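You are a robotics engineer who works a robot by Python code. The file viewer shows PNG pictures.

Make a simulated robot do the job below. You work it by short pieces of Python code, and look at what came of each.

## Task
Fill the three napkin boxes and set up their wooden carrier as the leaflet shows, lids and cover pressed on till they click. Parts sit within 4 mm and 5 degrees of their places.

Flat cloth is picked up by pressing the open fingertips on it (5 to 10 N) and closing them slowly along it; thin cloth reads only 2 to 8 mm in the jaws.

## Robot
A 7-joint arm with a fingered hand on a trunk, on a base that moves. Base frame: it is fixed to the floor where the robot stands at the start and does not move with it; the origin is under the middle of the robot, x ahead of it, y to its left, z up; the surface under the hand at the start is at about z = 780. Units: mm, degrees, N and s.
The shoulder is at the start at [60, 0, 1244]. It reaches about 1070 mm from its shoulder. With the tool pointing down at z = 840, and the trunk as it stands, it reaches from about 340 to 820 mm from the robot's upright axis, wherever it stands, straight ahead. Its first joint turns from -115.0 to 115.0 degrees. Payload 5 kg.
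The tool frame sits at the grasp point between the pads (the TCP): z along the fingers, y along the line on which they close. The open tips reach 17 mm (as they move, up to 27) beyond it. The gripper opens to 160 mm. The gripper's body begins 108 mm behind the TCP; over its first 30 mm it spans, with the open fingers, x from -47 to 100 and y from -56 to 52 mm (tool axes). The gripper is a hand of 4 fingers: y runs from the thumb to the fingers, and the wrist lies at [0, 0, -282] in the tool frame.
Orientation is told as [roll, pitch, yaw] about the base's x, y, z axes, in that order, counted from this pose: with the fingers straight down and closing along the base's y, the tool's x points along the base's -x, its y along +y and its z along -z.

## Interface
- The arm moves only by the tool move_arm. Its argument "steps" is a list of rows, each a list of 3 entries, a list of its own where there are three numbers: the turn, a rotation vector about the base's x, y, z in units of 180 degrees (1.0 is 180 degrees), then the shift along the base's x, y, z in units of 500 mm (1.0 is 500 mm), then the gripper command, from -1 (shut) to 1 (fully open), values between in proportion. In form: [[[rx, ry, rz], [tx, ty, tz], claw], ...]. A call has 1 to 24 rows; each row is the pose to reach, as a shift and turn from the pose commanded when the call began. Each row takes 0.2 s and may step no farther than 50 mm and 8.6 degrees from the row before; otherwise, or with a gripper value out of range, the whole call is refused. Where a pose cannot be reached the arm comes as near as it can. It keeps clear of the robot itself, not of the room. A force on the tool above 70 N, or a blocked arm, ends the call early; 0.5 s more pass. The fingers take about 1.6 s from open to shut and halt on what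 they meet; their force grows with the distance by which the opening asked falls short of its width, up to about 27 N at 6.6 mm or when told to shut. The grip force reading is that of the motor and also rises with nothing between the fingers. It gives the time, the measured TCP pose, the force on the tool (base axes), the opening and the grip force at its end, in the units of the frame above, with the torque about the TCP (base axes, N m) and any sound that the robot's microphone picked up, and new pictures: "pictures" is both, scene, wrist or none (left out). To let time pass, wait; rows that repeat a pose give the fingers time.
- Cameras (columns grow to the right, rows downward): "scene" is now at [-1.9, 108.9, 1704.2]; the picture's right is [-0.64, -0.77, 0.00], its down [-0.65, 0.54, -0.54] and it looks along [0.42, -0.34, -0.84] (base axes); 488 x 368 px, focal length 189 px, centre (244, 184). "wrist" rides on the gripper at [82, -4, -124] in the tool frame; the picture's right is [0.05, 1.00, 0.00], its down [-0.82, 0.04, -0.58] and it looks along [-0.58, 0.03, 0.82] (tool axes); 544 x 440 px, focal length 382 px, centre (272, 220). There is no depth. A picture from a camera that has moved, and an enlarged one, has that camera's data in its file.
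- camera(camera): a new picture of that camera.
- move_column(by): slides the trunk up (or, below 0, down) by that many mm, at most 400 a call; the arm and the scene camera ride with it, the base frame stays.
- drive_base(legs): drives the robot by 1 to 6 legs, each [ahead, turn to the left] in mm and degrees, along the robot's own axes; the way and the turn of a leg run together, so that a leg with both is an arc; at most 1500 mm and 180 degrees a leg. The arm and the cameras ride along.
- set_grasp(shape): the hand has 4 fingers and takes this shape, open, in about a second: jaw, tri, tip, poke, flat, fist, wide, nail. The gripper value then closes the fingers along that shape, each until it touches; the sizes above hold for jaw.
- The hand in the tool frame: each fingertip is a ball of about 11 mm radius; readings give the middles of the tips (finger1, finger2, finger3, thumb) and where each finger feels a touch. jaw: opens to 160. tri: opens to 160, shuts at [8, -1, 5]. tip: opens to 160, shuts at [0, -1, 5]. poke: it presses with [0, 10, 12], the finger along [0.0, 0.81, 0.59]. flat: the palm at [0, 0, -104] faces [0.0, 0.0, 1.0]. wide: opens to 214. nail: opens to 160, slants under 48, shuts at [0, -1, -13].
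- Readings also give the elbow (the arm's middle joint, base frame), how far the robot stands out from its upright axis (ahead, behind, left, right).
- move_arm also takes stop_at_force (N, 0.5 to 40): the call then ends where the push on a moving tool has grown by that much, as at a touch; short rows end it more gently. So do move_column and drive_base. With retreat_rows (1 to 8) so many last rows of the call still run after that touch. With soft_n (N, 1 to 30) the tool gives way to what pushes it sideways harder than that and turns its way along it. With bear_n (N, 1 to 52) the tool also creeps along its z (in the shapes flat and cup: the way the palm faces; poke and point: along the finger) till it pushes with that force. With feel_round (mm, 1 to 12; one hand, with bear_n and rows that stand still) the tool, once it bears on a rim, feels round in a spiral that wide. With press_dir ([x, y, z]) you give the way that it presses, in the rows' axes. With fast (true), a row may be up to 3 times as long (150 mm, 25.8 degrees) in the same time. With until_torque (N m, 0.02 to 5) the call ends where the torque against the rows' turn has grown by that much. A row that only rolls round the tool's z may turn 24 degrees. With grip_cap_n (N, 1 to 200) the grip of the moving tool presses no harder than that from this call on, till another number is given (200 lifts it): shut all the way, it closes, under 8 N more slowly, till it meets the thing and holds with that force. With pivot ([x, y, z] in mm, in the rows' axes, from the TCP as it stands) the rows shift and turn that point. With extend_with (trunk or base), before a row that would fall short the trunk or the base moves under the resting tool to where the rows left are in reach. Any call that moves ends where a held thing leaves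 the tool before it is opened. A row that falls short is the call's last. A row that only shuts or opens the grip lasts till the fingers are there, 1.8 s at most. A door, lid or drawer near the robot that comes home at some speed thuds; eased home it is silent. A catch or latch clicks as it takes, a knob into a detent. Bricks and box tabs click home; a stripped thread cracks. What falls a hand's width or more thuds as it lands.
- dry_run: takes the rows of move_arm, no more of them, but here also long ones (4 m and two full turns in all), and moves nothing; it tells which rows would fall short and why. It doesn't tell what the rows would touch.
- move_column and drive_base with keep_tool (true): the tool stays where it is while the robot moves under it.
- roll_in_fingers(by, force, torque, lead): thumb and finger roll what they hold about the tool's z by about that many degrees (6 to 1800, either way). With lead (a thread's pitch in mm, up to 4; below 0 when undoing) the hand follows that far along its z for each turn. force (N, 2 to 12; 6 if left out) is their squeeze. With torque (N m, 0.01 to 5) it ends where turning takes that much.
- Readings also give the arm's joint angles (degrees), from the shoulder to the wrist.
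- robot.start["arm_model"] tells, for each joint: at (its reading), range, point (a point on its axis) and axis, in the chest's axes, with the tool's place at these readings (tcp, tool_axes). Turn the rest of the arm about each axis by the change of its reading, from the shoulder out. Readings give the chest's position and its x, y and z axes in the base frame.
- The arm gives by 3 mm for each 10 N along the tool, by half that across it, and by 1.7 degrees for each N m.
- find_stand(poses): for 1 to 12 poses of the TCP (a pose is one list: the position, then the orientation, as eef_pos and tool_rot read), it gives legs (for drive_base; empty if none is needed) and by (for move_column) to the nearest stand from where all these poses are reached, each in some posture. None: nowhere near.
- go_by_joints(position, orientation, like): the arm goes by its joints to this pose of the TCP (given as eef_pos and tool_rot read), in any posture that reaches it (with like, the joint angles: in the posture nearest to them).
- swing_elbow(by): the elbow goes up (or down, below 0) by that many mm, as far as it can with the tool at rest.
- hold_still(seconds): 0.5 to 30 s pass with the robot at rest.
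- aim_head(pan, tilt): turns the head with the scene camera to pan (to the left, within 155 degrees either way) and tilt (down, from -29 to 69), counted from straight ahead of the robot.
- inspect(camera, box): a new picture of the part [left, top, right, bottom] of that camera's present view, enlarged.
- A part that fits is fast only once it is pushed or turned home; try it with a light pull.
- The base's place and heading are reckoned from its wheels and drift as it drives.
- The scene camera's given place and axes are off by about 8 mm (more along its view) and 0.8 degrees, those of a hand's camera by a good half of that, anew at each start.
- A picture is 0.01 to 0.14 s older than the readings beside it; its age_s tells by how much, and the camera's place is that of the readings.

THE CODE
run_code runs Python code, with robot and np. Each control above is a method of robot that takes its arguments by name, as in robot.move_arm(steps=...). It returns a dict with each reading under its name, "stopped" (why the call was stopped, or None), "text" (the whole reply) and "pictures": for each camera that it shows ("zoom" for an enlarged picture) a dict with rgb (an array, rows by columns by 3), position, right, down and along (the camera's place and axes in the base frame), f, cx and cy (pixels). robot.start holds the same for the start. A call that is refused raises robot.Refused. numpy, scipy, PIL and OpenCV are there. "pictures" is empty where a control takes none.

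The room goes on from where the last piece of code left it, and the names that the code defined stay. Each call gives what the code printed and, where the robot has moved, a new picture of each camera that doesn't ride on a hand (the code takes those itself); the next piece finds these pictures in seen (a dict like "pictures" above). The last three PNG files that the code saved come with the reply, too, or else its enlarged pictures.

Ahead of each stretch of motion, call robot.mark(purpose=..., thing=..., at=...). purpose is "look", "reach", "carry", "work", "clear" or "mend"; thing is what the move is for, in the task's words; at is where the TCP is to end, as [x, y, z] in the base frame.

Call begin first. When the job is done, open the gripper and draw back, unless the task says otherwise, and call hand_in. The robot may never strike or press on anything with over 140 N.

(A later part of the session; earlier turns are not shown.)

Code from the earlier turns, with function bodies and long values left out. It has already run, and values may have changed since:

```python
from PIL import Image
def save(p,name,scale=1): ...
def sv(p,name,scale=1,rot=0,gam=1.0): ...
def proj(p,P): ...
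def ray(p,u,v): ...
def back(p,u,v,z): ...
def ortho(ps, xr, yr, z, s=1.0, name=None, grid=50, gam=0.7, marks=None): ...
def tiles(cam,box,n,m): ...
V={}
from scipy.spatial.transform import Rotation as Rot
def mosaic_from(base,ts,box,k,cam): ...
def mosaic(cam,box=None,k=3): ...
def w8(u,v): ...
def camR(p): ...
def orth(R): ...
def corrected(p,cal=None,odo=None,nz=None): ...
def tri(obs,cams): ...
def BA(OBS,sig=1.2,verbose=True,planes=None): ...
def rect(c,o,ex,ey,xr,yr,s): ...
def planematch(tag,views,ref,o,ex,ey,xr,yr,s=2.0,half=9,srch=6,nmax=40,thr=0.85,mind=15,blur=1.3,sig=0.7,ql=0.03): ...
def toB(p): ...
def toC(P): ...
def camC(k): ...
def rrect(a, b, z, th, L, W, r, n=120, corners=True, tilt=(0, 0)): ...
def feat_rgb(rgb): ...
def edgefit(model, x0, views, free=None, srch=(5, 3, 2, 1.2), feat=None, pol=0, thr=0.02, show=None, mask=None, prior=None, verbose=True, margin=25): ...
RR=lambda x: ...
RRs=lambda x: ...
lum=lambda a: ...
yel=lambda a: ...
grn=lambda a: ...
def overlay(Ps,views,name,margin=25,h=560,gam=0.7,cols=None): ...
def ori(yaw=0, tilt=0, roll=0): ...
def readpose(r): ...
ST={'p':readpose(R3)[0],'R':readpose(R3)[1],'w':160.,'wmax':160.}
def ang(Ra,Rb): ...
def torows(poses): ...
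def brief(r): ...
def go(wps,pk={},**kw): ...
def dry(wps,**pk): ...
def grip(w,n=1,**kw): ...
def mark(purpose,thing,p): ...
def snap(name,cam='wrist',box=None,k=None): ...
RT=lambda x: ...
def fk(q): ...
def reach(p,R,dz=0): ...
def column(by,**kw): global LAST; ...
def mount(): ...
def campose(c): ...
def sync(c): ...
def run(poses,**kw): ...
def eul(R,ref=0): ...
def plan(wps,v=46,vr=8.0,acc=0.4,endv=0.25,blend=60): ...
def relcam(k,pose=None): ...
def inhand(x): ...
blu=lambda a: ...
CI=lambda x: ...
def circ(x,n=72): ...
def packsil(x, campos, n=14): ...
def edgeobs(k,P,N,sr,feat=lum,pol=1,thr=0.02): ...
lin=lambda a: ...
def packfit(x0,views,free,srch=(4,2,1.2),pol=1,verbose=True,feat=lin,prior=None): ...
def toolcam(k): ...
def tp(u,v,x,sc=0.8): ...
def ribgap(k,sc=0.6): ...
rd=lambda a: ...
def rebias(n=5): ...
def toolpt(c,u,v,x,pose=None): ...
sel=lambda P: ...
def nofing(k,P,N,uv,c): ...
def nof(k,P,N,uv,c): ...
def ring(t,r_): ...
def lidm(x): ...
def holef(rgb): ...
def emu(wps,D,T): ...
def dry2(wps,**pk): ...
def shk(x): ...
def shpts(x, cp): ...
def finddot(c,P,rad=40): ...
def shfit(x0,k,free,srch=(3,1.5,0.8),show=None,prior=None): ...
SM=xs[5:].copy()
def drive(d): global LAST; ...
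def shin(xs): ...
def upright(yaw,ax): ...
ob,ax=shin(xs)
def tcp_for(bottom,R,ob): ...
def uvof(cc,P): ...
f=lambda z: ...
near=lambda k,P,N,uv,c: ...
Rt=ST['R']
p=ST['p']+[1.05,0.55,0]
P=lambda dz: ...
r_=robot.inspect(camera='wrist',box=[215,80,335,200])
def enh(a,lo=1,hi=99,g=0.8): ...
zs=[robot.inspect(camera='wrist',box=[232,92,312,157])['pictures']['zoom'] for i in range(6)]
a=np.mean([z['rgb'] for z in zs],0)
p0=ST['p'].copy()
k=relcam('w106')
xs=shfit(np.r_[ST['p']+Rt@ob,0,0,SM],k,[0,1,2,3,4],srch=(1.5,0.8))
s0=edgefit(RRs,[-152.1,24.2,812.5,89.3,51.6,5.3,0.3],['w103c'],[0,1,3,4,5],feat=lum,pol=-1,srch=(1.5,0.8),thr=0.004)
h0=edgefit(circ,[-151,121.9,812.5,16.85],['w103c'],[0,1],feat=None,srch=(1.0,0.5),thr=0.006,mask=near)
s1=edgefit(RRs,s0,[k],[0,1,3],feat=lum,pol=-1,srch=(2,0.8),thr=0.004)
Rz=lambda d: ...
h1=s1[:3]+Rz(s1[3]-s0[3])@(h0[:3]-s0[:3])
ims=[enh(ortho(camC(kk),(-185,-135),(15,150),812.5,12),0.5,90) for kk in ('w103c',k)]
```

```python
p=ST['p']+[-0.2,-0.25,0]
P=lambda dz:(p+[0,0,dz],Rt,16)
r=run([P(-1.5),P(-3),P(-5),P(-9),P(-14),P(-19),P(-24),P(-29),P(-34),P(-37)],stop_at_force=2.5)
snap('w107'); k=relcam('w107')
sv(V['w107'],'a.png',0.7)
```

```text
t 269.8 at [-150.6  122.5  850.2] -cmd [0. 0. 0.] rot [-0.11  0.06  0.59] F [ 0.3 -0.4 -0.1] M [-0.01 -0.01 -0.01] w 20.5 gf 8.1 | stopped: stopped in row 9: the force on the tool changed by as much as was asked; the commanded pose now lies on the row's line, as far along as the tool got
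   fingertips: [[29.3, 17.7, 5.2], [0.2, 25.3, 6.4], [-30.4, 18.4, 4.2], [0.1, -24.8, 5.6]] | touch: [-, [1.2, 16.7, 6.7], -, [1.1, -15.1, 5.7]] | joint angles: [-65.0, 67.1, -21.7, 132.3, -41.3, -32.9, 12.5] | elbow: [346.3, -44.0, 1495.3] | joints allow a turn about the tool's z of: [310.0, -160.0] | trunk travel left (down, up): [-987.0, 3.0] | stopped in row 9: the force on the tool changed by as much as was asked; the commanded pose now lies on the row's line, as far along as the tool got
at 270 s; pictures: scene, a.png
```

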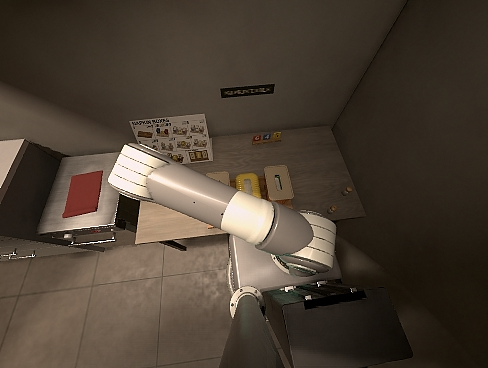

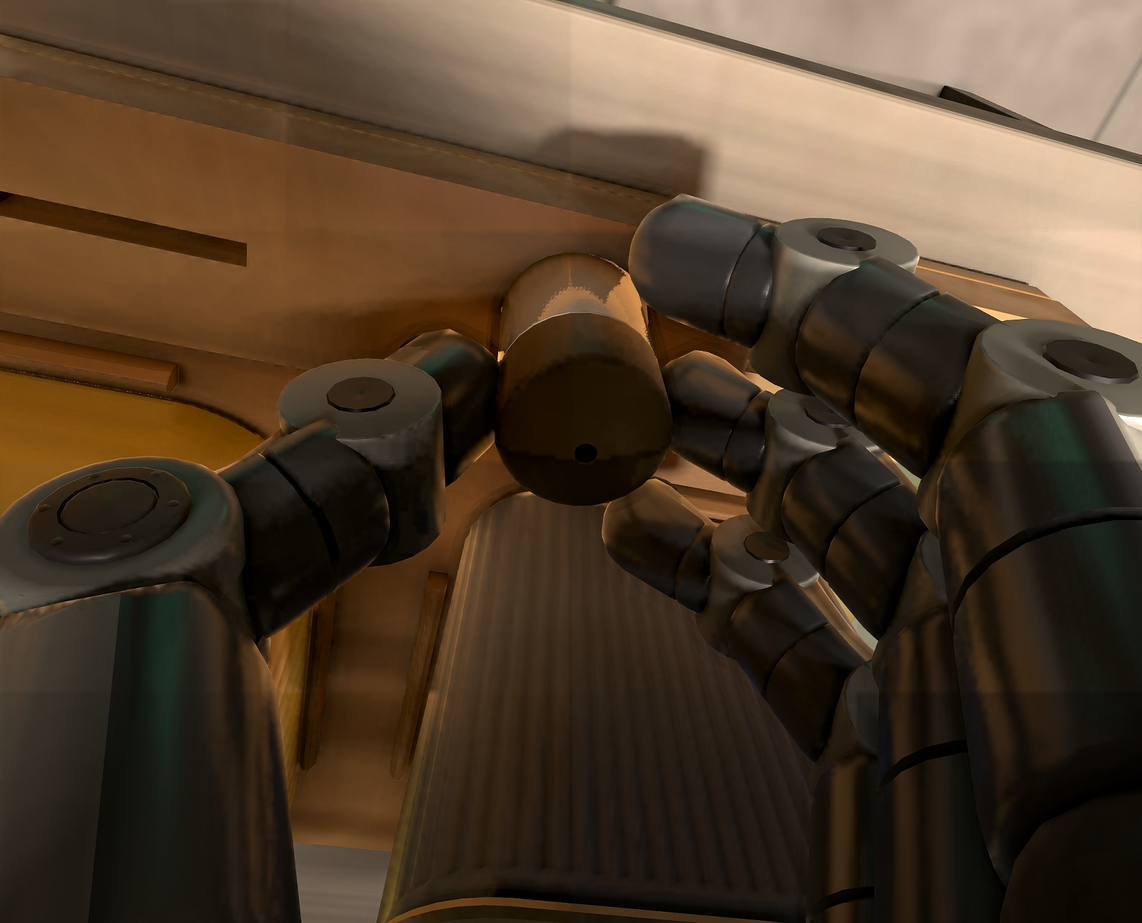

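```python
cs=camC('s54')
for u,v in ((1460,0),(1300,253),(1183,440)):
    d=ray(cs,u/0.7,v/0.7); print('corner',(cs['position']+d*(490-cs['position'][0])/d[0]).round(0))
ST['p']=np.array([p[0],p[1],850.0])
mark('clear','shaker in the left hole',(p[0],p[1],950))
r=grip(48)
Rs=ori(12,0,1.0); gs=np.array([-157.6,-453.0,838])+Rs@np.array([0,-0.8,0])
mark('reach','shaker (for the middle hole)',gs)
p=ST['p']
wps=[((p[0],p[1],958),None,52,20),((-95,-110,955),ori(12),56,80),((-150,-400,945),Rs,56,50),((gs[0],gs[1],885),Rs,56,25),(gs,Rs,56)]
ps=plan(wps,acc=0.3)
for q,R,w in ps: print(q.round(0),eul(R).round(0),round(reach(q,R,134)))
dry(wps,acc=0.3)
```

```text
corner [ 490. -704. 1420.]
corner [ 490. -699. 1133.]
corner [ 490. -697.  741.]
t 271.2 at [-150.5  122.4  850.6] -cmd [-1.8  1.5  0.6] rot [-0.11  0.06  0.59] F [ 0.6  0.1 -0.3] M [-0.    0.01  0.01] w 47.6 gf 0.1 | stopped: None
   mean force: [-0.17, -0.08, -0.19] | fingertips: [[30.7, 33.7, 5.8], [-0.5, 35.2, 5.8], [-30.4, 34.1, 7.7], [0.3, -37.0, 4.5]] | joint angles: [-65.1, 67.1, -21.7, 132.3, -41.3, -32.9, 12.5] | elbow: [346.3, -44.0, 1495.3] | joints allow a turn about the tool's z of: [310.0, -160.0] | trunk travel left (down, up): [-987.0, 3.0]
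[-149.  121.  864.] [10. -0.  2.] 380
[-149.  121.  891.] [10. -0.  2.] 364
[-149.  121.  932.] [10. -0.  2.] 343
[-142.   94.  958.] [10. -0.  2.] 321
[-132.   50.  957.] [11. -0.  1.] 309
[-122.    5.  956.] [11. -0.  1.] 302
[-111.  -39.  956.] [11. -0.  1.] 302
[-105.  -85.  955.] [12. -0.  0.] 305
[-103. -130.  954.] [12. -0.  0.] 310
[-108. -176.  953.] [12. -0.  0.] 317
[-116. -221.  951.] [12. -0.  0.] 327
[-124. -265.  950.] [12. -0.  1.] 343
[-133. -310.  948.] [12. -0.  1.] 365
[-141. -355.  946.] [12. -0.  1.] 390
[-149. -399.  936.] [12. -0.  1.] 422
[-155. -433.  908.] [12. -0.  1.] 457
[-157. -452.  874.] [12. -0.  1.] 485
[-157. -454.  849.] [12. -0.  1.] 498
[-157. -454.  838.] [12. -0.  1.] 504
19 rows: every row is in reach
fingertips at the last pose, as now bent (base frame): [[223.0, -708.0, 833.0], [253.0, -707.0, 833.0], [283.0, -708.0, 832.0], [253.0, -779.0, 834.0]]
at 271 s; pictures: scene
```

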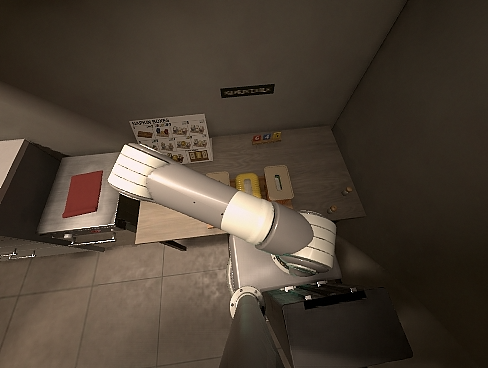

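```python
Rs=ori(12,0,2.2); gs=np.array([-157.6,-453.0,838])+Rs@np.array([0,-1.0,0])
wps=[((p[0],p[1],958),None,52,20),((-90,-110,955),ori(12,0,2),56,80),((-150,-400,945),Rs,56,50),((gs[0],gs[1],885),Rs,56,25),(gs,Rs,56)]
r=go(wps,pk=dict(acc=0.3))
snap('w108'); k=relcam('w108'); snap('s108','scene',[200,170,300,245])
xs=shfit(np.r_[-157.6,-453,780,0,0,SM],k,[0,1,2],show='a.png',srch=(4,2,0.8))
o=(np.array([xs[0],xs[1],832])-ST['p'])@ST['R']; print(o)
sv(V['s108'],'b.png',2.5,gam=0.9)
```

```text
rows 19
t 275.4 at [-159.6 -453.2  837.6] -cmd [-2.2  0.8 -0.4] rot [-0.15 -0.24  0.19] F [-0.7  0.7 -0.3] M [-0.01 -0.   -0.02] w 54.1 gf 0.1 | stopped: None
   fingertips: [[30.2, 37.1, 6.2], [0.1, 38.1, 6.0], [-29.3, 38.4, 6.3], [0.6, -40.0, 5.0]] | joint angles: [13.0, 89.0, -51.8, 111.2, -59.1, -65.4, -30.4] | elbow: [463.2, -519.0, 1359.2] | joints allow a turn about the tool's z of: [210.0, -140.0] | trunk travel left (down, up): [-987.0, 3.0]
[-154.72 -452.61  779.34    0.      0.     16.4    47.73   71.19] 69 med 0.5
[-2.9   0.56  5.99]
at 275 s; pictures: scene, a.png, b.png
```

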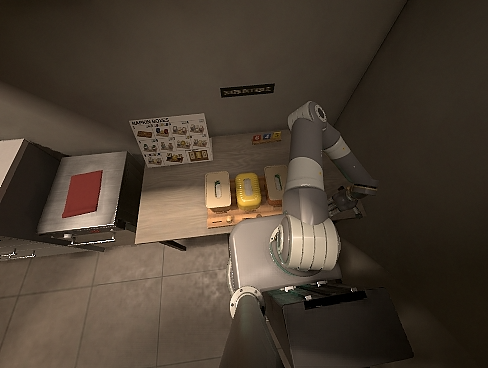

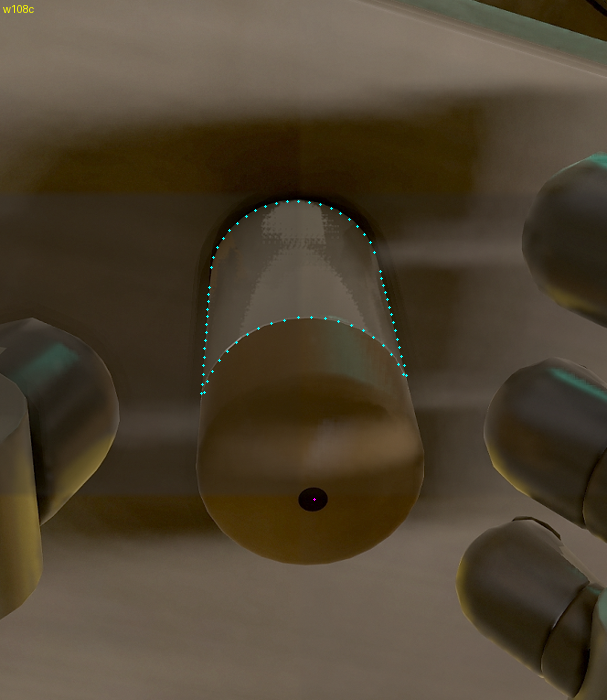

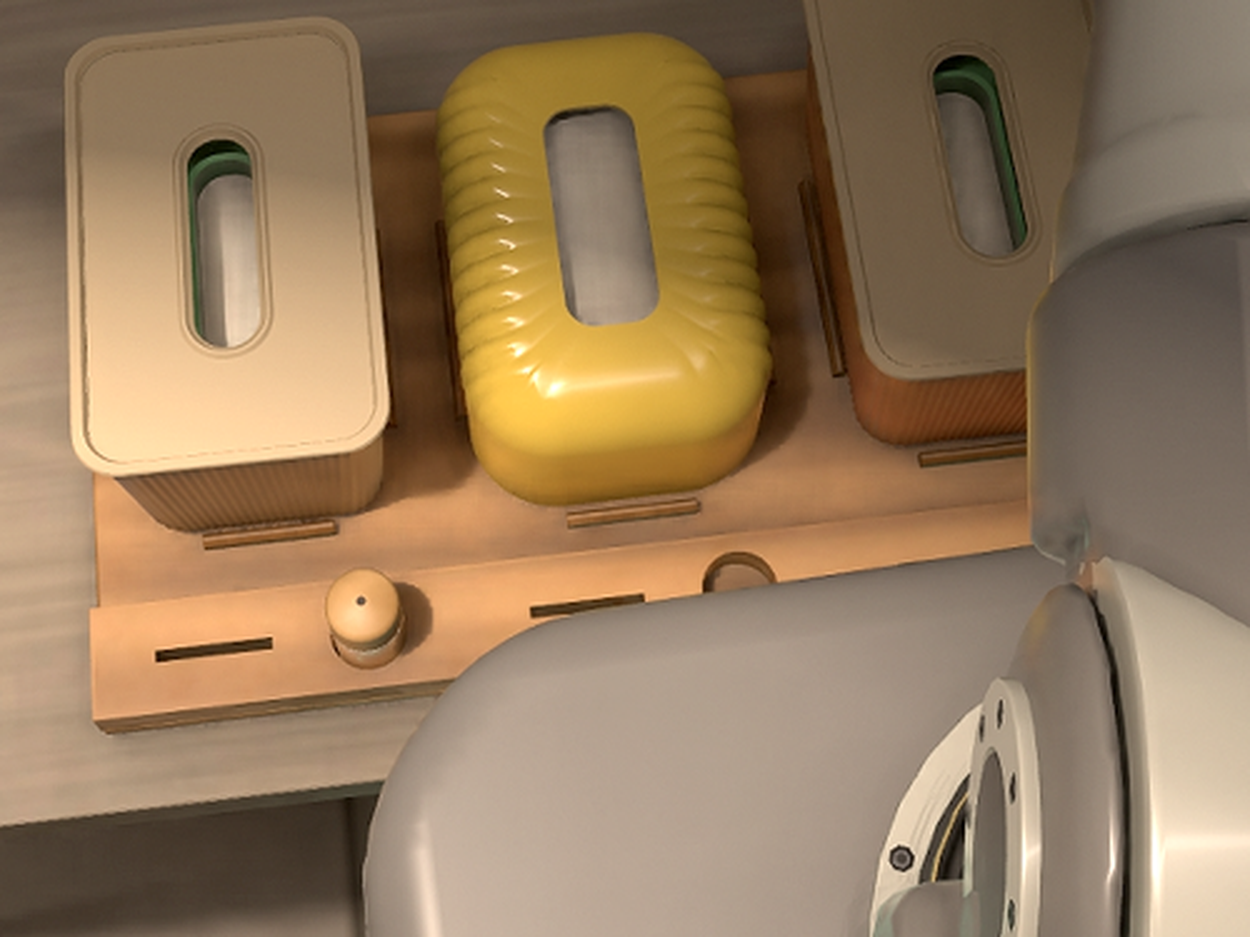

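```python
p=ST['p']+ST['R']@np.array([o[0]-0.2,o[1]-1.0,0])
r=run([(p,Rs,44),(p,Rs,44),(p,Rs,16)],grip_cap_n=8)
snap('w109'); k=relcam('w109')
xs=shfit(np.r_[xs[:3],0,0,SM],k,[0,1,2,3,4]); ob,ax=shin(xs); print(ob,ax)
Rt=upright(12,ax); print(eul(Rt).round(2))
t=tcp_for((-151,-42,817),Rt,ob); print(t)
mark('carry','shaker into the middle hole of the rail',(t[0],t[1],850))
wps=[((p[0],p[1]+5,888),None,None,25),((-154,-90,888),Rt,None,25),(t+[0,0,6],None,None,4),(t,None,None)]
ps=plan(wps,v=40,acc=0.3)
for q,R,w in ps: print(q.round(0),eul(R).round(0),round(reach(q,R,134)))
dry(wps,v=40,acc=0.3)
```

```text
t 277.0 at [-156.1 -451.8  837. ] -cmd [-1.9  1.9 -0.9] rot [-0.27 -0.16  0.29] F [ 0.1  0.2 -0.7] M [-0.04  0.   -0.01] w 26.1 gf 8.2 | stopped: None
   mean force: [0.02, -0.2, 0.1] | fingertips: [[29.4, 22.5, 5.7], [-0.2, 25.8, 5.9], [-30.7, 20.3, 4.7], [-0.1, -24.2, 3.9]] | touch: [-, [1.2, 17.7, 6.7], -, [2.8, -13.3, 4.7]] | joint angles: [12.7, 88.9, -51.7, 111.0, -59.3, -65.1, -30.0] | elbow: [466.4, -512.4, 1356.4] | joints allow a turn about the tool's z of: [210.0, -150.0] | trunk travel left (down, up): [-987.0, 3.0]
[-155.46 -453.27  780.83   -1.89   -0.74   16.4    47.73   71.19] 70 med 0.24
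[ 1.06 -1.46 57.1 ] [ 0.01  0.07 -1.  ]
[12.01 -0.34  4.2 ]
[-149.07  -44.38  874.04]
[-154. -453.  850.] [12. -0.  2.] 503
[-154. -449.  873.] [12. -0.  2.] 490
[-154. -420.  888.] [12. -0.  2.] 461
[-154. -380.  888.] [12. -0.  3.] 434
[-154. -341.  888.] [12. -0.  3.] 408
[-154. -301.  888.] [12. -0.  3.] 384
[-154. -262.  888.] [12. -0.  3.] 362
[-154. -222.  888.] [12. -0.  3.] 343
[-154. -183.  888.] [12. -0.  4.] 328
[-154. -143.  888.] [12. -0.  4.] 317
[-154. -104.  888.] [12. -0.  4.] 311
[-152.  -71.  885.] [12. -0.  4.] 312
[-150.  -49.  881.] [12. -0.  4.] 317
[-149.  -44.  874.] [12. -0.  4.] 322
14 rows: every row is in reach
fingertips at the last pose, as now bent (base frame): [[318.0, -321.0, 871.0], [348.0, -317.0, 869.0], [378.0, -323.0, 871.0], [348.0, -367.0, 869.0]]
at 277 s; pictures: scene, 2456_zoom.png, 2457_zoom.png, 2458_zoom.png
```

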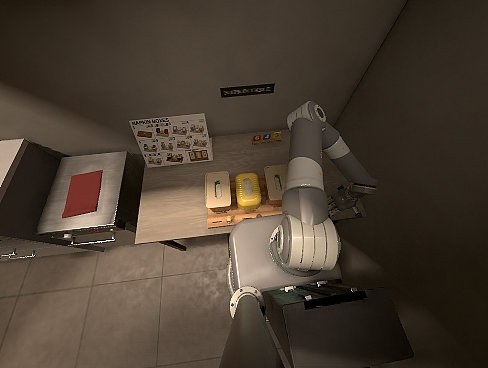

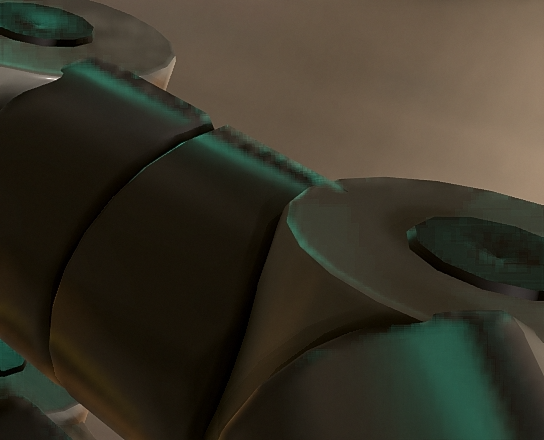

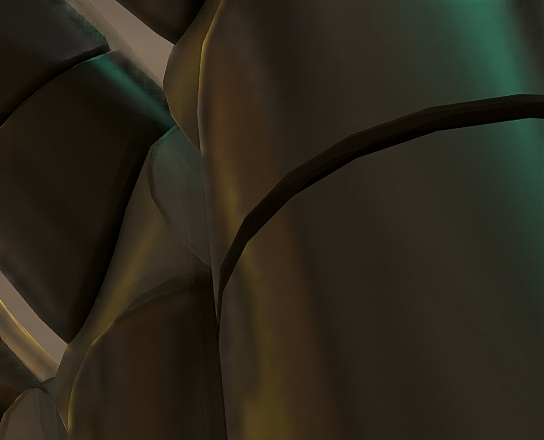

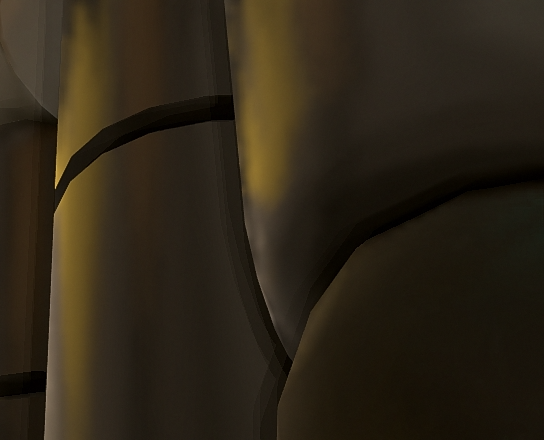

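```python
Rt=ori(12,-0.3,3.7); t=tcp_for((-151,-42,818),Rt,ob+[0,0.5,0.8])
wps=[((p[0],p[1]+5,888),None,None,25),((-154,-90,888),Rt,None,25),(t+[0,0,6],None,None,4),(t,None,None)]
r=go(wps,pk=dict(v=40,acc=0.3))
snap('w110'); k=relcam('w110')
xs=shfit(np.r_[-151,-42,818,0,0,SM],k,[0,1,2,3,4],srch=(2,1.2,0.8))
xh=edgefit(circ,[-151,-42,812.5,16.85],[k],[0,1],feat=None,srch=(1.5,0.8,0.5),thr=0.006,mask=near)
overlay([circ(xh)[0],shpts(xs,camC(k)['position'])[0]],[k],'a.png',h=900,margin=60,gam=0.6)
Image.fromarray(enh(ortho(camC(k),(-185,-130),(-170,-10),812.5,11),0.5,95)).save('b.png')
```

```text
rows 14
t 280.3 at [-148.7  -44.2  875.3] -cmd [ 0.3  0.2 -0.5] rot [-0.13 -0.34  0.09] F [ 0.4  0.1 -0.2] M [0.02 0.01 0.  ] w 24.7 gf 8.2 | stopped: None
   fingertips: [[29.2, 21.5, 5.1], [-0.4, 26.5, 5.6], [-29.6, 19.4, 5.0], [-0.1, -24.2, 3.9]] | touch: [-, [1.8, 16.7, 6.7], -, [2.2, -13.4, 4.7]] | joint angles: [-36.1, 67.1, -24.0, 143.9, -31.7, -44.9, -25.5] | elbow: [458.8, -187.3, 1492.6] | joints allow a turn about the tool's z of: [340.0, -170.0] | trunk travel left (down, up): [-987.0, 3.0]
[-150.57  -41.54  817.9     1.11   -0.05   16.4    47.73   71.19] 69 med 0.22
[-150.2   -41.61  812.5    16.85] {'w110c': (29, 0.24)}
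at 280 s; pictures: scene, a.png, b.png
```

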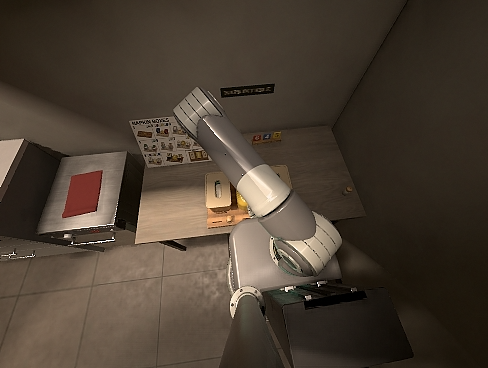

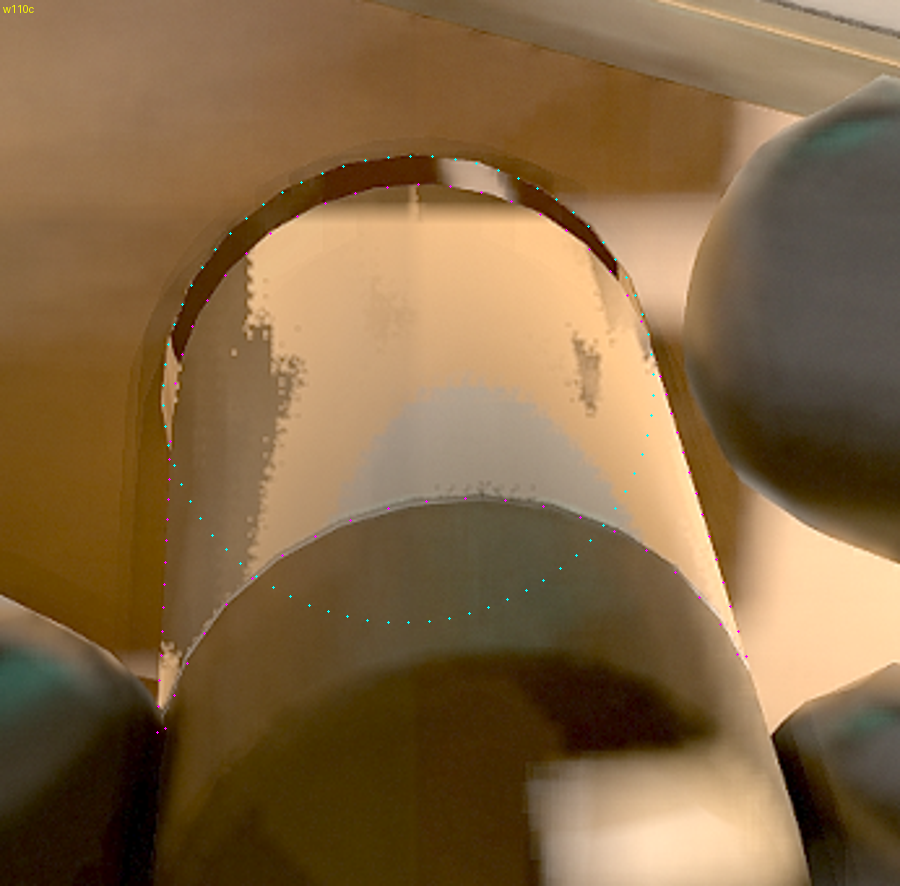

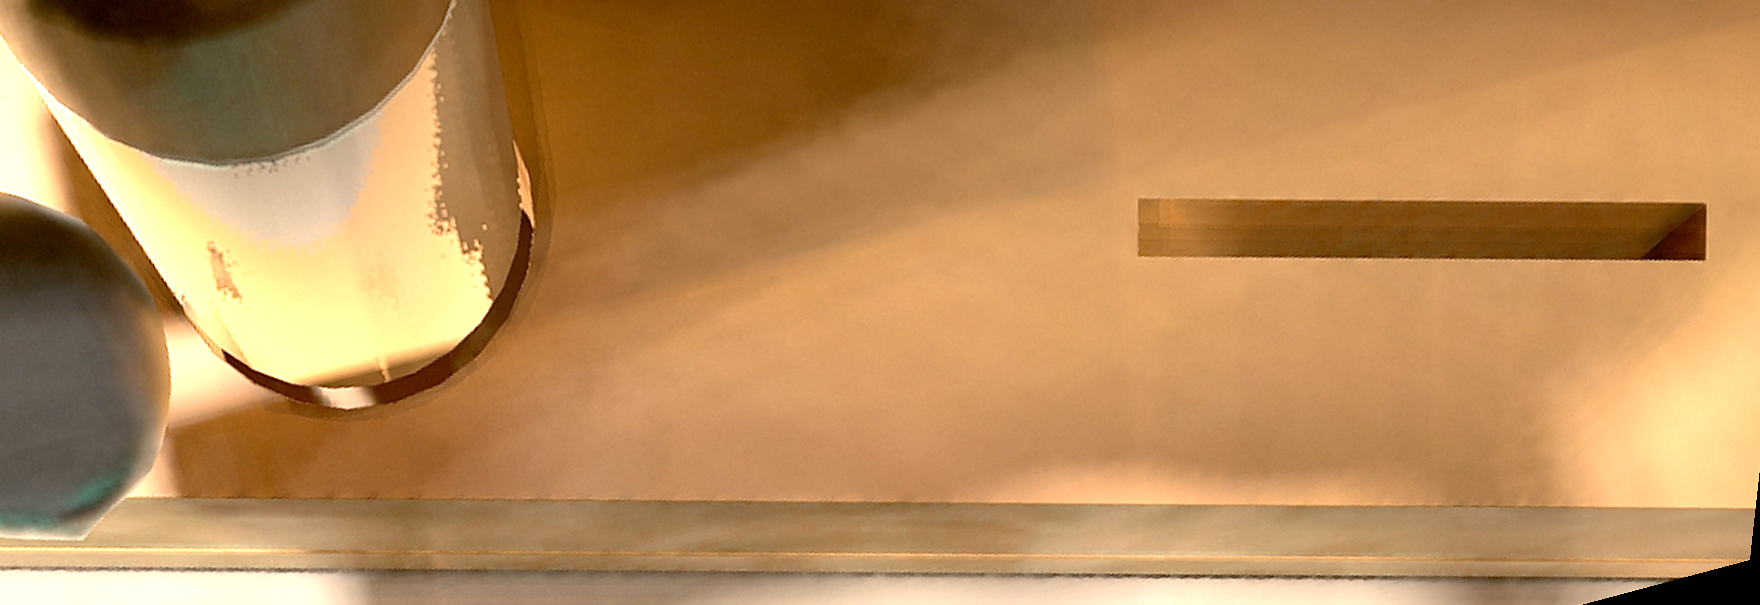

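```python
ob,ax=shin(xs); Rt=upright(12,ax); print(eul(Rt).round(2))
def P(zb): return (tcp_for((xh[0]+0.45,xh[1],zb),Rt,ob),Rt,16)
r=run([P(816),P(814),P(812),P(810),P(806),P(801),P(796),P(793),P(791),P(789.5)],stop_at_force=2.5)
print('bottom z',(readpose(r)[0]+Rt@ob)[2])
snap('w111'); k=relcam('w111'); sv(V['w111'],'a.png',0.6)
```

```text
[12.01 -0.58  2.62]
t 282.9 at [-147.   -41.7  849.2] -cmd [0. 0. 0.] rot [ 0.04 -0.28  0.28] F [ 0.8 -0.1  0.7] M [-0.02  0.01  0.  ] w 24.7 gf 8.3 | stopped: stopped in row 10: the force on the tool changed by as much as was asked; the commanded pose now lies on the row's line, as far along as the tool got
   fingertips: [[29.2, 21.5, 5.1], [-0.4, 26.5, 5.6], [-29.6, 19.4, 5.0], [-0.1, -24.2, 3.9]] | touch: [-, [0.9, 17.5, 6.2], -, [2.1, -13.8, 5.7]] | joint angles: [-36.7, 71.2, -22.3, 140.6, -28.7, -44.4, -25.8] | elbow: [465.5, -180.2, 1466.6] | joints allow a turn about the tool's z of: [340.0, -150.0] | trunk travel left (down, up): [-985.0, 5.0] | stopped in row 10: the force on the tool changed by as much as was asked; the commanded pose now lies on the row's line, as far along as the tool got
bottom z 791.2219150826242
at 283 s; pictures: scene, a.png
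```

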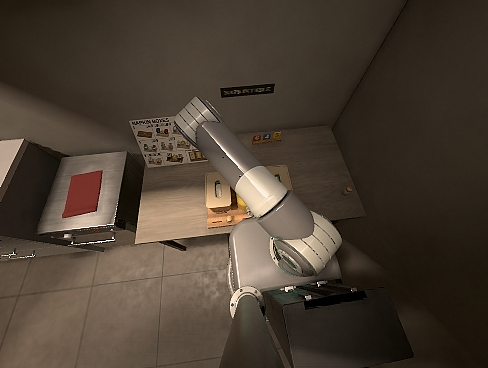

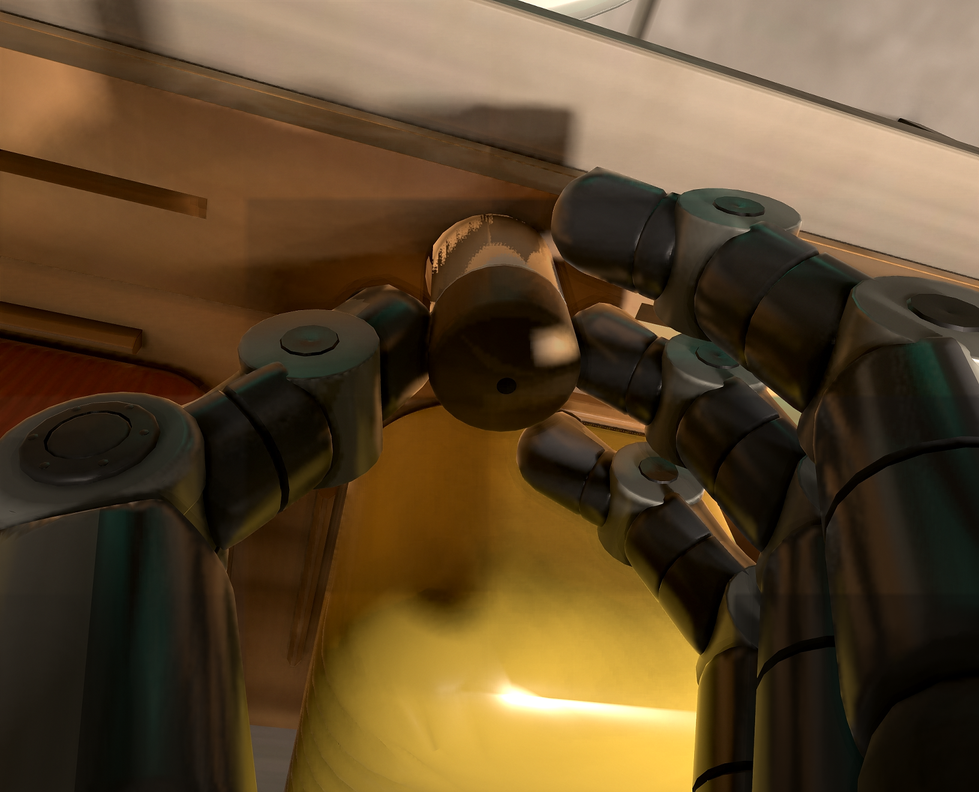

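```python
ST['p']=P(791.5)[0]
mark('clear','shaker in the middle hole',ST['p']+[0,0,42])
r=grip(48)
Rs=ori(12,0,2.5); gs=np.array([-56.5,-575.5,838])+Rs@np.array([0,-0.5,0])
mark('reach','shaker (for the right hole)',gs)
p=ST['p']
wps=[((p[0]-1.5,p[1],894),None,52,12),((-152,-330,894),Rs,56,60),((gs[0],gs[1],888),Rs,56,25),(gs,Rs,56)]
ps=plan(wps,v=44,acc=0.3)
for q,R,w in ps: print(q.round(0),eul(R).round(0),round(reach(q,R,134)))
dry(wps,v=44,acc=0.3)
```

```text
t 284.4 at [-147.   -41.8  849. ] -cmd [ 1.2  1.6 -0.5] rot [ 0.04 -0.28  0.28] F [ 0.3 -1.1 -0.4] M [0.02 0.05 0.  ] w 46.9 gf 0.1 | stopped: None
   mean force: [0.02, -0.1, 0.5] | fingertips: [[29.6, 33.9, 6.5], [0.5, 34.8, 6.8], [-29.9, 33.2, 6.3], [-0.1, -37.5, 4.1]] | joint angles: [-36.7, 71.2, -22.3, 140.6, -28.7, -44.5, -25.8] | elbow: [465.5, -180.2, 1466.6] | joints allow a turn about the tool's z of: [340.0, -150.0] | trunk travel left (down, up): [-985.0, 5.0]
[-149.  -43.  863.] [12. -1.  3.] 331
[-150.  -45.  889.] [12. -1.  3.] 312
[-150.  -82.  894.] [12. -1.  3.] 306
[-150. -125.  894.] [12. -0.  3.] 310
[-151. -169.  894.] [12. -0.  3.] 320
[-151. -213.  894.] [12. -0.  3.] 335
[-151. -256.  894.] [12. -0.  3.] 355
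[-150. -300.  894.] [12. -0.  3.] 380
[-144. -343.  893.] [12. -0.  3.] 411
[-131. -384.  893.] [12. -0.  3.] 447
[-115. -425.  892.] [12. -0.  3.] 485
[ -99. -466.  891.] [12. -0.  3.] 523
[ -83. -506.  890.] [12. -0.  3.] 563
[ -68. -547.  889.] [12. -0.  3.] 603
[ -57. -575.  873.] [12. -0.  3.] 636
[ -56. -576.  849.] [12. -0.  3.] 646
[ -56. -576.  838.] [12. -0.  3.] 650
17 rows: every row is in reach
fingertips at the last pose, as now bent (base frame): [[295.0, -849.0, 833.0], [325.0, -849.0, 832.0], [355.0, -849.0, 833.0], [325.0, -920.0, 832.0]]
at 284 s; pictures: scene
```

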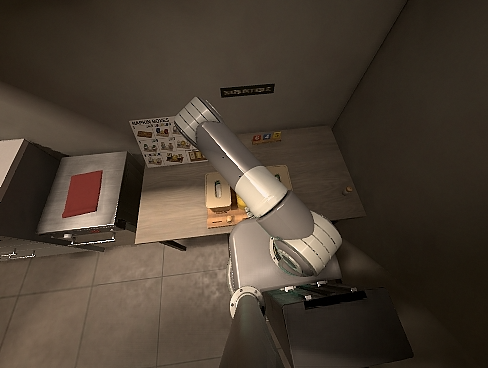

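```python
r=go(wps,pk=dict(v=44,acc=0.3))
snap('w112'); k=relcam('w112')
xs=shfit(np.r_[-56,-575.5,780,0,0,SM],k,[0,1,2],show='a.png',srch=(4,2,0.8))
o=(np.array([xs[0],xs[1],832])-ST['p'])@ST['R']; print(o)
```

```text
rows 17
t 288.3 at [ -57.7 -575.2  838.4] -cmd [-1.3  0.8  0.4] rot [-0.22  0.06  0.29] F [-0.5 -0.2  0.4] M [ 0.   -0.02  0.03] w 54.9 gf 0.1 | stopped: None
   fingertips: [[30.0, 37.9, 5.7], [0.1, 38.5, 6.4], [-30.3, 37.6, 6.7], [-0.2, -40.5, 4.2]] | joint angles: [24.2, 92.9, -55.3, 79.1, -76.6, -67.5, -4.3] | elbow: [418.1, -580.3, 1340.9] | joints allow a turn about the tool's z of: [170.0, -170.0] | trunk travel left (down, up): [-985.0, 5.0]
[ -55.98 -574.43  781.13    0.      0.     16.4    47.73   71.19] 69 med 0.44
[-0.74  1.18  6.04]
at 288 s; pictures: scene, a.png
```

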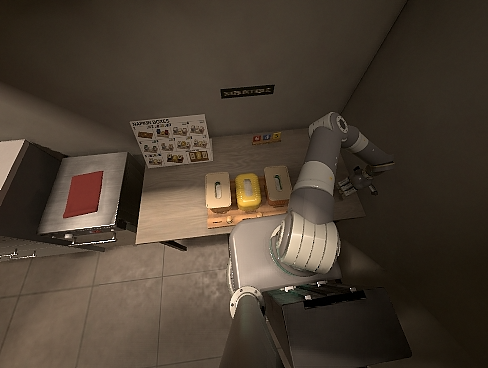

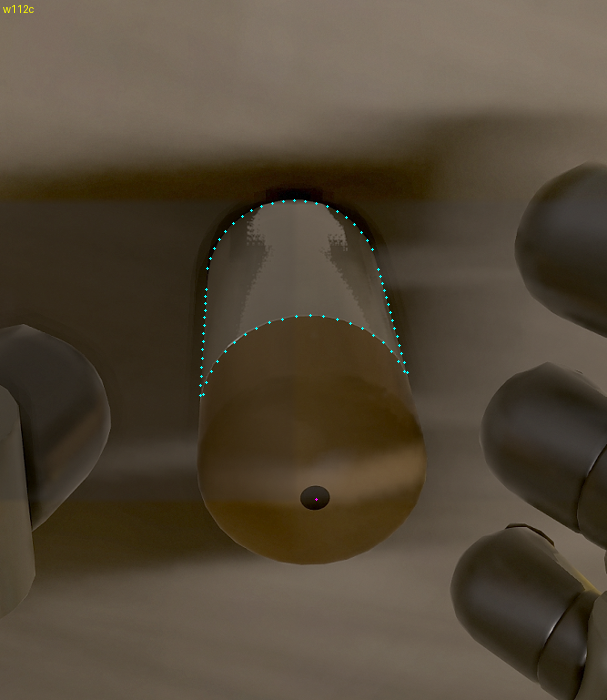

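```python
r=grip(16,grip_cap_n=8)
snap('w113'); k=relcam('w113')
xs=shfit(np.r_[xs[:3],0,0,SM],k,[0,1,2,3,4]); ob,ax=shin(xs); print(ob,ax)
Rt=upright(12,ax); e=eul(Rt); Rt=ori(12,e[1],(e[2]+2.4)/2); print(e.round(2))
t=tcp_for((-150.3,-206.8,818),Rt,ob+[0,0.8,0.8]); print(t)
mark('carry','shaker into the right hole of the rail',(t[0],t[1],850))
p=ST['p']
wps=[((p[0]-3,p[1]+8,888),None,None,25),((-152,-330,888),Rt,None,50),(t+[-1,-4,9],None,None,6),(t,None,None)]
ps=plan(wps,v=42,acc=0.3)
for q,R,w in ps: print(q.round(0),eul(R).round(0),round(reach(q,R,134)))
assert r['gripper_force']>5
r=go(wps,pk=dict(v=42,acc=0.3))
snap('w114'); k=relcam('w114')
xs=shfit(np.r_[-150.3,-206.8,818,0,0,SM],k,[0,1,2,3,4],srch=(2,1.2,0.8))
xh=edgefit(circ,[-150.3,-206.8,812.5,16.85],[k],[0,1],feat=None,srch=(1.5,0.8,0.5),thr=0.004,mask=near)
overlay([circ(xh)[0],shpts(xs,camC(k)['position'])[0]],[k],'a.png',h=900,margin=60,gam=0.5)
```

```text
t 289.4 at [ -57.6 -576.   839.5] -cmd [-1.2 -0.   1.5] rot [-0.31  0.03  0.29] F [-0.1  0.3 -0.8] M [-0.03  0.   -0.03] w 24.8 gf 7.8 | stopped: None
   mean force: [0.01, 0.01, 0.01] | fingertips: [[30.2, 20.4, 4.9], [0.3, 25.1, 6.5], [-29.7, 19.7, 5.8], [-0.2, -25.6, 3.8]] | touch: [-, [-0.5, 15.8, 7.1], -, [0.1, -15.6, 4.9]] | joint angles: [24.1, 92.8, -55.3, 79.3, -76.6, -67.5, -4.5] | elbow: [418.9, -579.4, 1342.1] | joints allow a turn about the tool's z of: [170.0, -170.0] | trunk travel left (down, up): [-991.0, -1.0]
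[ -55.77 -574.31  780.01    1.2     0.14   16.4    47.73   71.19] 69 med 0.31
[-0.96 -1.02 57.98] [ 0.    0.02 -1.  ]
[12.   -0.11  1.3 ]
[-150.78 -208.62  876.75]
[ -57. -574.  850.] [12. -0.  3.] 644
[ -59. -569.  874.] [12. -0.  2.] 630
[ -70. -540.  888.] [12. -0.  2.] 596
[ -85. -502.  888.] [12. -0.  2.] 559
[-100. -465.  888.] [12. -0.  2.] 522
[-114. -427.  888.] [12. -0.  2.] 486
[-129. -389.  888.] [12. -0.  2.] 451
[-142. -351.  888.] [12. -0.  2.] 417
[-150. -311.  888.] [12. -0.  2.] 388
[-152. -271.  887.] [12. -0.  2.] 364
[-152. -236.  886.] [12. -0.  2.] 347
[-152. -214.  885.] [12. -0.  2.] 339
[-151. -209.  877.] [12. -0.  2.] 342
rows 13
t 293.1 at [-150.4 -208.8  876.8] -cmd [ 0.3 -0.2  0. ] rot [ 0.12 -0.29  0.39] F [-0.  -0.3 -0.4] M [-0.01  0.03  0.03] w 23.0 gf 7.8 | stopped: None
   fingertips: [[30.6, 17.8, 5.0], [0.0, 26.3, 7.7], [-30.5, 17.5, 4.6], [0.5, -24.0, 4.0]] | touch: [-, [-0.3, 17.0, 7.4], -, [0.5, -13.0, 4.9]] | joint angles: [-15.3, 75.9, -36.8, 139.3, -40.6, -55.6, -36.4] | elbow: [505.0, -324.5, 1448.2] | joints allow a turn about the tool's z of: [360.0, -140.0] | trunk travel left (down, up): [-991.0, -1.0]
[-149.86 -208.05  818.8    -1.71   -0.28   16.4    47.73   71.19] 67 med 0.24
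[-150.16 -206.88  812.5    16.85] {'w114c': (25, 0.27)}
at 293 s; pictures: scene, a.png
```

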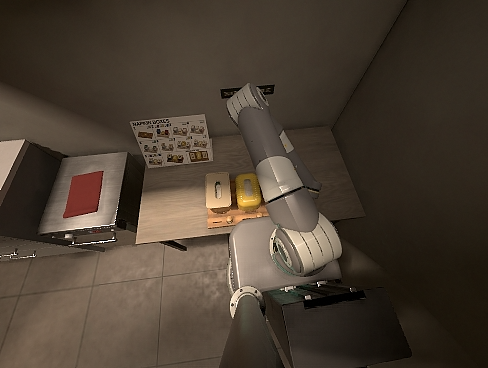

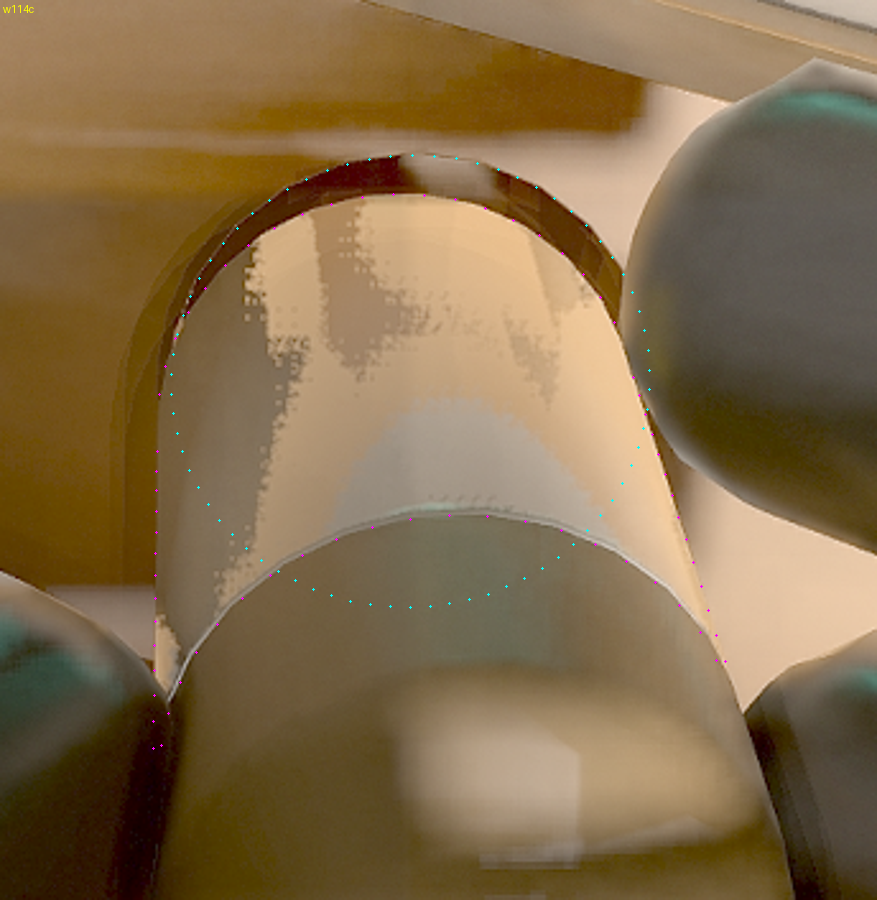

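```python
ob,ax=shin(xs); Rt=upright(12,ax); print(eul(Rt).round(2))
def P(zb): return (tcp_for((xh[0]+0.35,xh[1]-0.05,zb),Rt,ob),Rt,16)
r=run([P(817),P(814.5),P(812),P(810),P(806),P(801),P(796),P(793),P(791),P(789.5)],stop_at_force=2.5)
print('bottom z',(readpose(r)[0]+Rt@ob)[2])
snap('w115'); k=relcam('w115'); sv(V['w115'],'a.png',0.6,gam=0.7)
```

```text
[12.   -0.03  3.58]
t 295.8 at [-151.7 -209.6  851.9] -cmd [-1.2 -0.4  0. ] rot [-0.1  -0.36  0.19] F [ 1.2 -0.5  0.6] M [ 0.03  0.03 -0.01] w 23.0 gf 8.0 | stopped: stopped in row 10: the force on the tool changed by as much as was asked; the commanded pose now lies on the row's line, as far along as the tool got
   fingertips: [[30.6, 17.8, 5.0], [0.0, 26.3, 7.7], [-30.5, 17.5, 4.6], [0.5, -24.0, 4.0]] | touch: [-, [1.1, 17.0, 6.5], -, [0.3, -14.1, 5.2]] | joint angles: [-13.3, 79.5, -35.1, 135.8, -40.0, -56.7, -35.9] | elbow: [508.4, -335.4, 1421.0] | joints allow a turn about the tool's z of: [360.0, -130.0] | trunk travel left (down, up): [-993.0, -3.0] | stopped in row 10: the force on the tool changed by as much as was asked; the commanded pose now lies on the row's line, as far along as the tool got
bottom z 793.9849503322682
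at 296 s; pictures: scene, a.png
```

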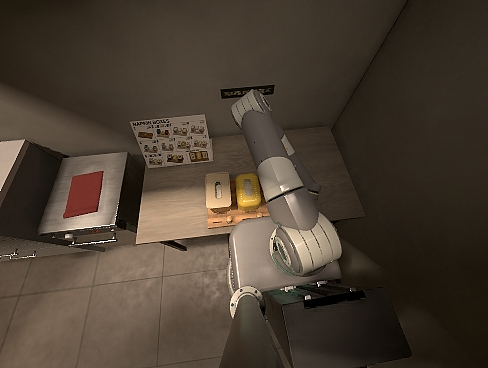

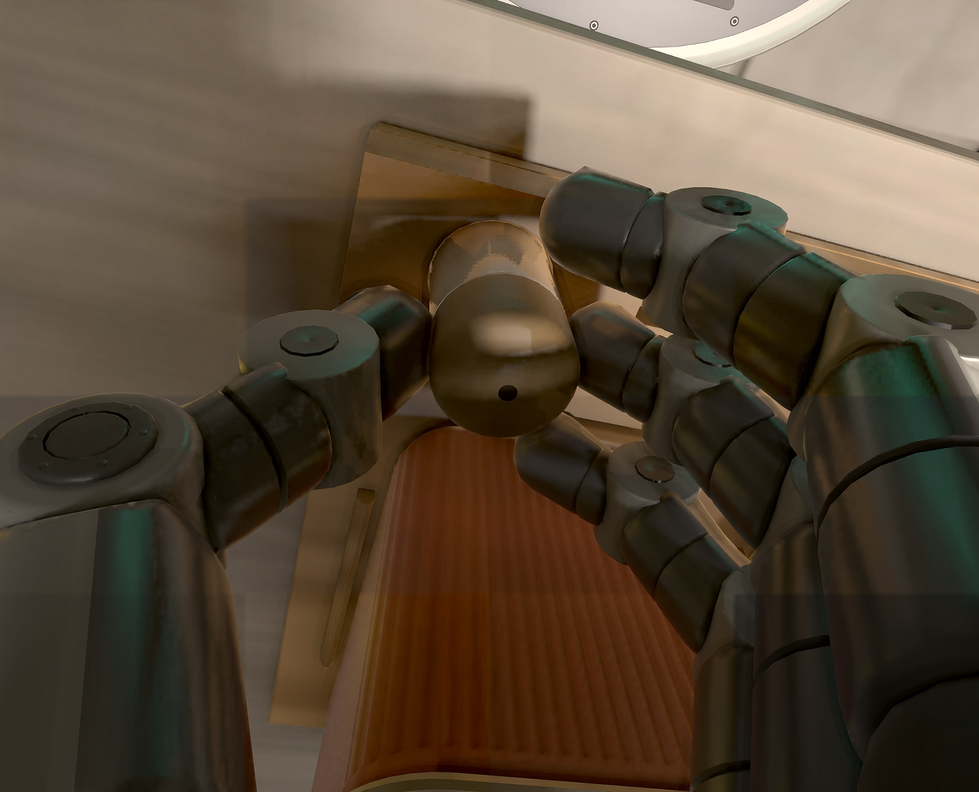

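```python
mark('clear','shaker in the right hole',ST['p']+[0,0,42])
r=grip(48)
snap('s116','scene',[245,122,295,152])
class Card:
    # x: a,b (middle of the top edge, mid-plane), ztop, yaw, lean (top away from robot +), spin (in plane), W, H(visible), t
    def __init__(s,bottom=False,back=False): s.bottom=bottom; s.back=back
    def R(s,x): return (Rot.from_euler('z',x[3],degrees=True)*Rot.from_euler('y',x[4],degrees=True)*Rot.from_euler('x',x[5],degrees=True)).as_matrix()
    def parts(s,x):
        W,H,t=x[6:9]; u=np.linspace(-1,1,22)[1:-1]*W/2; v=-np.linspace(0,1,22)[1:-1]*H; one=np.ones(20)
        L=[(np.c_[one*t/2,u,0*one],(0,0,1),(0,1,0)),(np.c_[-one*t/2,one*W/2,v],(0,1,0),(0,0,1)),(np.c_[-one*t/2,-one*W/2,v],(0,-1,0),(0,0,1))]
        if s.bottom: L.append((np.c_[-one*t/2,u,-one*H],(0,0,-1),(0,1,0)))
        return L
    def __call__(s,x):
        R=s.R(x); L=s.parts(x); return np.concatenate([l[0] for l in L])@R.T+x[:3],np.concatenate([np.tile(l[1],(20,1)) for l in L]).astype(float)@R.T
    def tang(s,x):
        return np.concatenate([np.tile(l[2],(20,1)) for l in s.parts(x)]).astype(float)@s.R(x).T
CM=Card(); CD={}
for nm,a,b,ft in (('red',385,-108,rd),('blue',388,-176,blu),('yellow',391,-244,yel)):
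    CD[nm]=edgefit(CM,[a,b,850,2.2,0,0,50,45,4],['s116','w61c','w90c'],[0,1,2,3,4],feat=None,srch=(5,3,1.5),thr=0.01,prior=[(3,2.2,0.5),(4,0,2)])
overlay([CM(CD[n])[0] for n in CD],['s116','w61c','w90c'],'a.png',h=500,margin=25)
```

```text
t 297.7 at [-151.4 -209.5  851.7] -cmd [-1.  -0.2 -0.2] rot [-0.12 -0.26  0.29] F [-0.8 -0.1 -0.3] M [-0.01 -0.01  0.01] w 47.1 gf 0.0 | stopped: None
   mean force: [-0.05, 0.12, -0.1] | fingertips: [[30.0, 33.7, 5.8], [0.1, 35.2, 7.0], [-29.4, 34.1, 5.8], [0.0, -35.9, 4.6]] | joint angles: [-13.2, 79.5, -35.1, 135.7, -40.0, -56.7, -35.9] | elbow: [508.4, -335.4, 1421.0] | joints allow a turn about the tool's z of: [360.0, -130.0] | trunk travel left (down, up): [-993.0, -3.0]
[ 384.17 -108.11 1298.08    2.2    -0.      0.     50.     45.      4.  ] {}
[ 387.6  -176.04 1347.83    2.2     0.      0.     50.     45.      4.  ] {}
[ 387.06 -243.49  854.24    2.27    1.14    0.     50.     45.      4.  ] {'s116': (4, 0.0), 'w61c': (38, 0.27), 'w90c': (16, 0.47)}
at 298 s; pictures: scene, a.png
```

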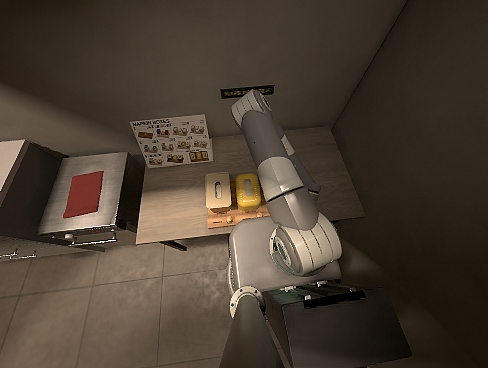

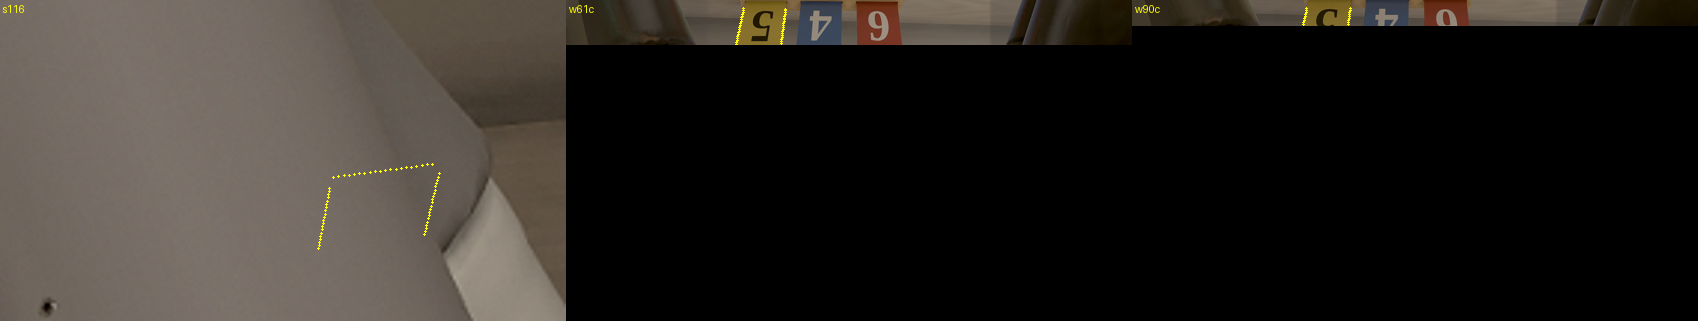

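```python
for nm,a,b,ft in (('red',383,-108,rd),('blue',386,-176,blu),('yellow',389,-244,yel)):
    CD[nm]=edgefit(CM,[a,b,852,2.2,0,0,50,45,4],['s99','w60c'],[0,1,2,3,4],feat=ft,pol=1,srch=(6,3,1.5),thr=0.005,prior=[(3,2.2,0.5),(4,0,2),(2,852,10)])
overlay([CM(CD[n])[0] for n in CD],['s99','w60c'],'a.png',h=500,margin=45)
```

```text
[ 387.58 -109.36  848.65    2.29   -1.32    0.     50.     45.      4.  ] {'s99': (60, 0.02), 'w60c': (40, 0.63)}
[ 391.45 -178.02  847.63    1.27   -0.61    0.     50.     45.      4.  ] {'s99': (60, 0.23), 'w60c': (40, 0.48)}
[ 398.26 -246.89  847.     -4.22    0.05    0.     50.     45.      4.  ] {'s99': (59, 0.3), 'w60c': (40, 0.67)}
at 298 s; pictures: a.png
```

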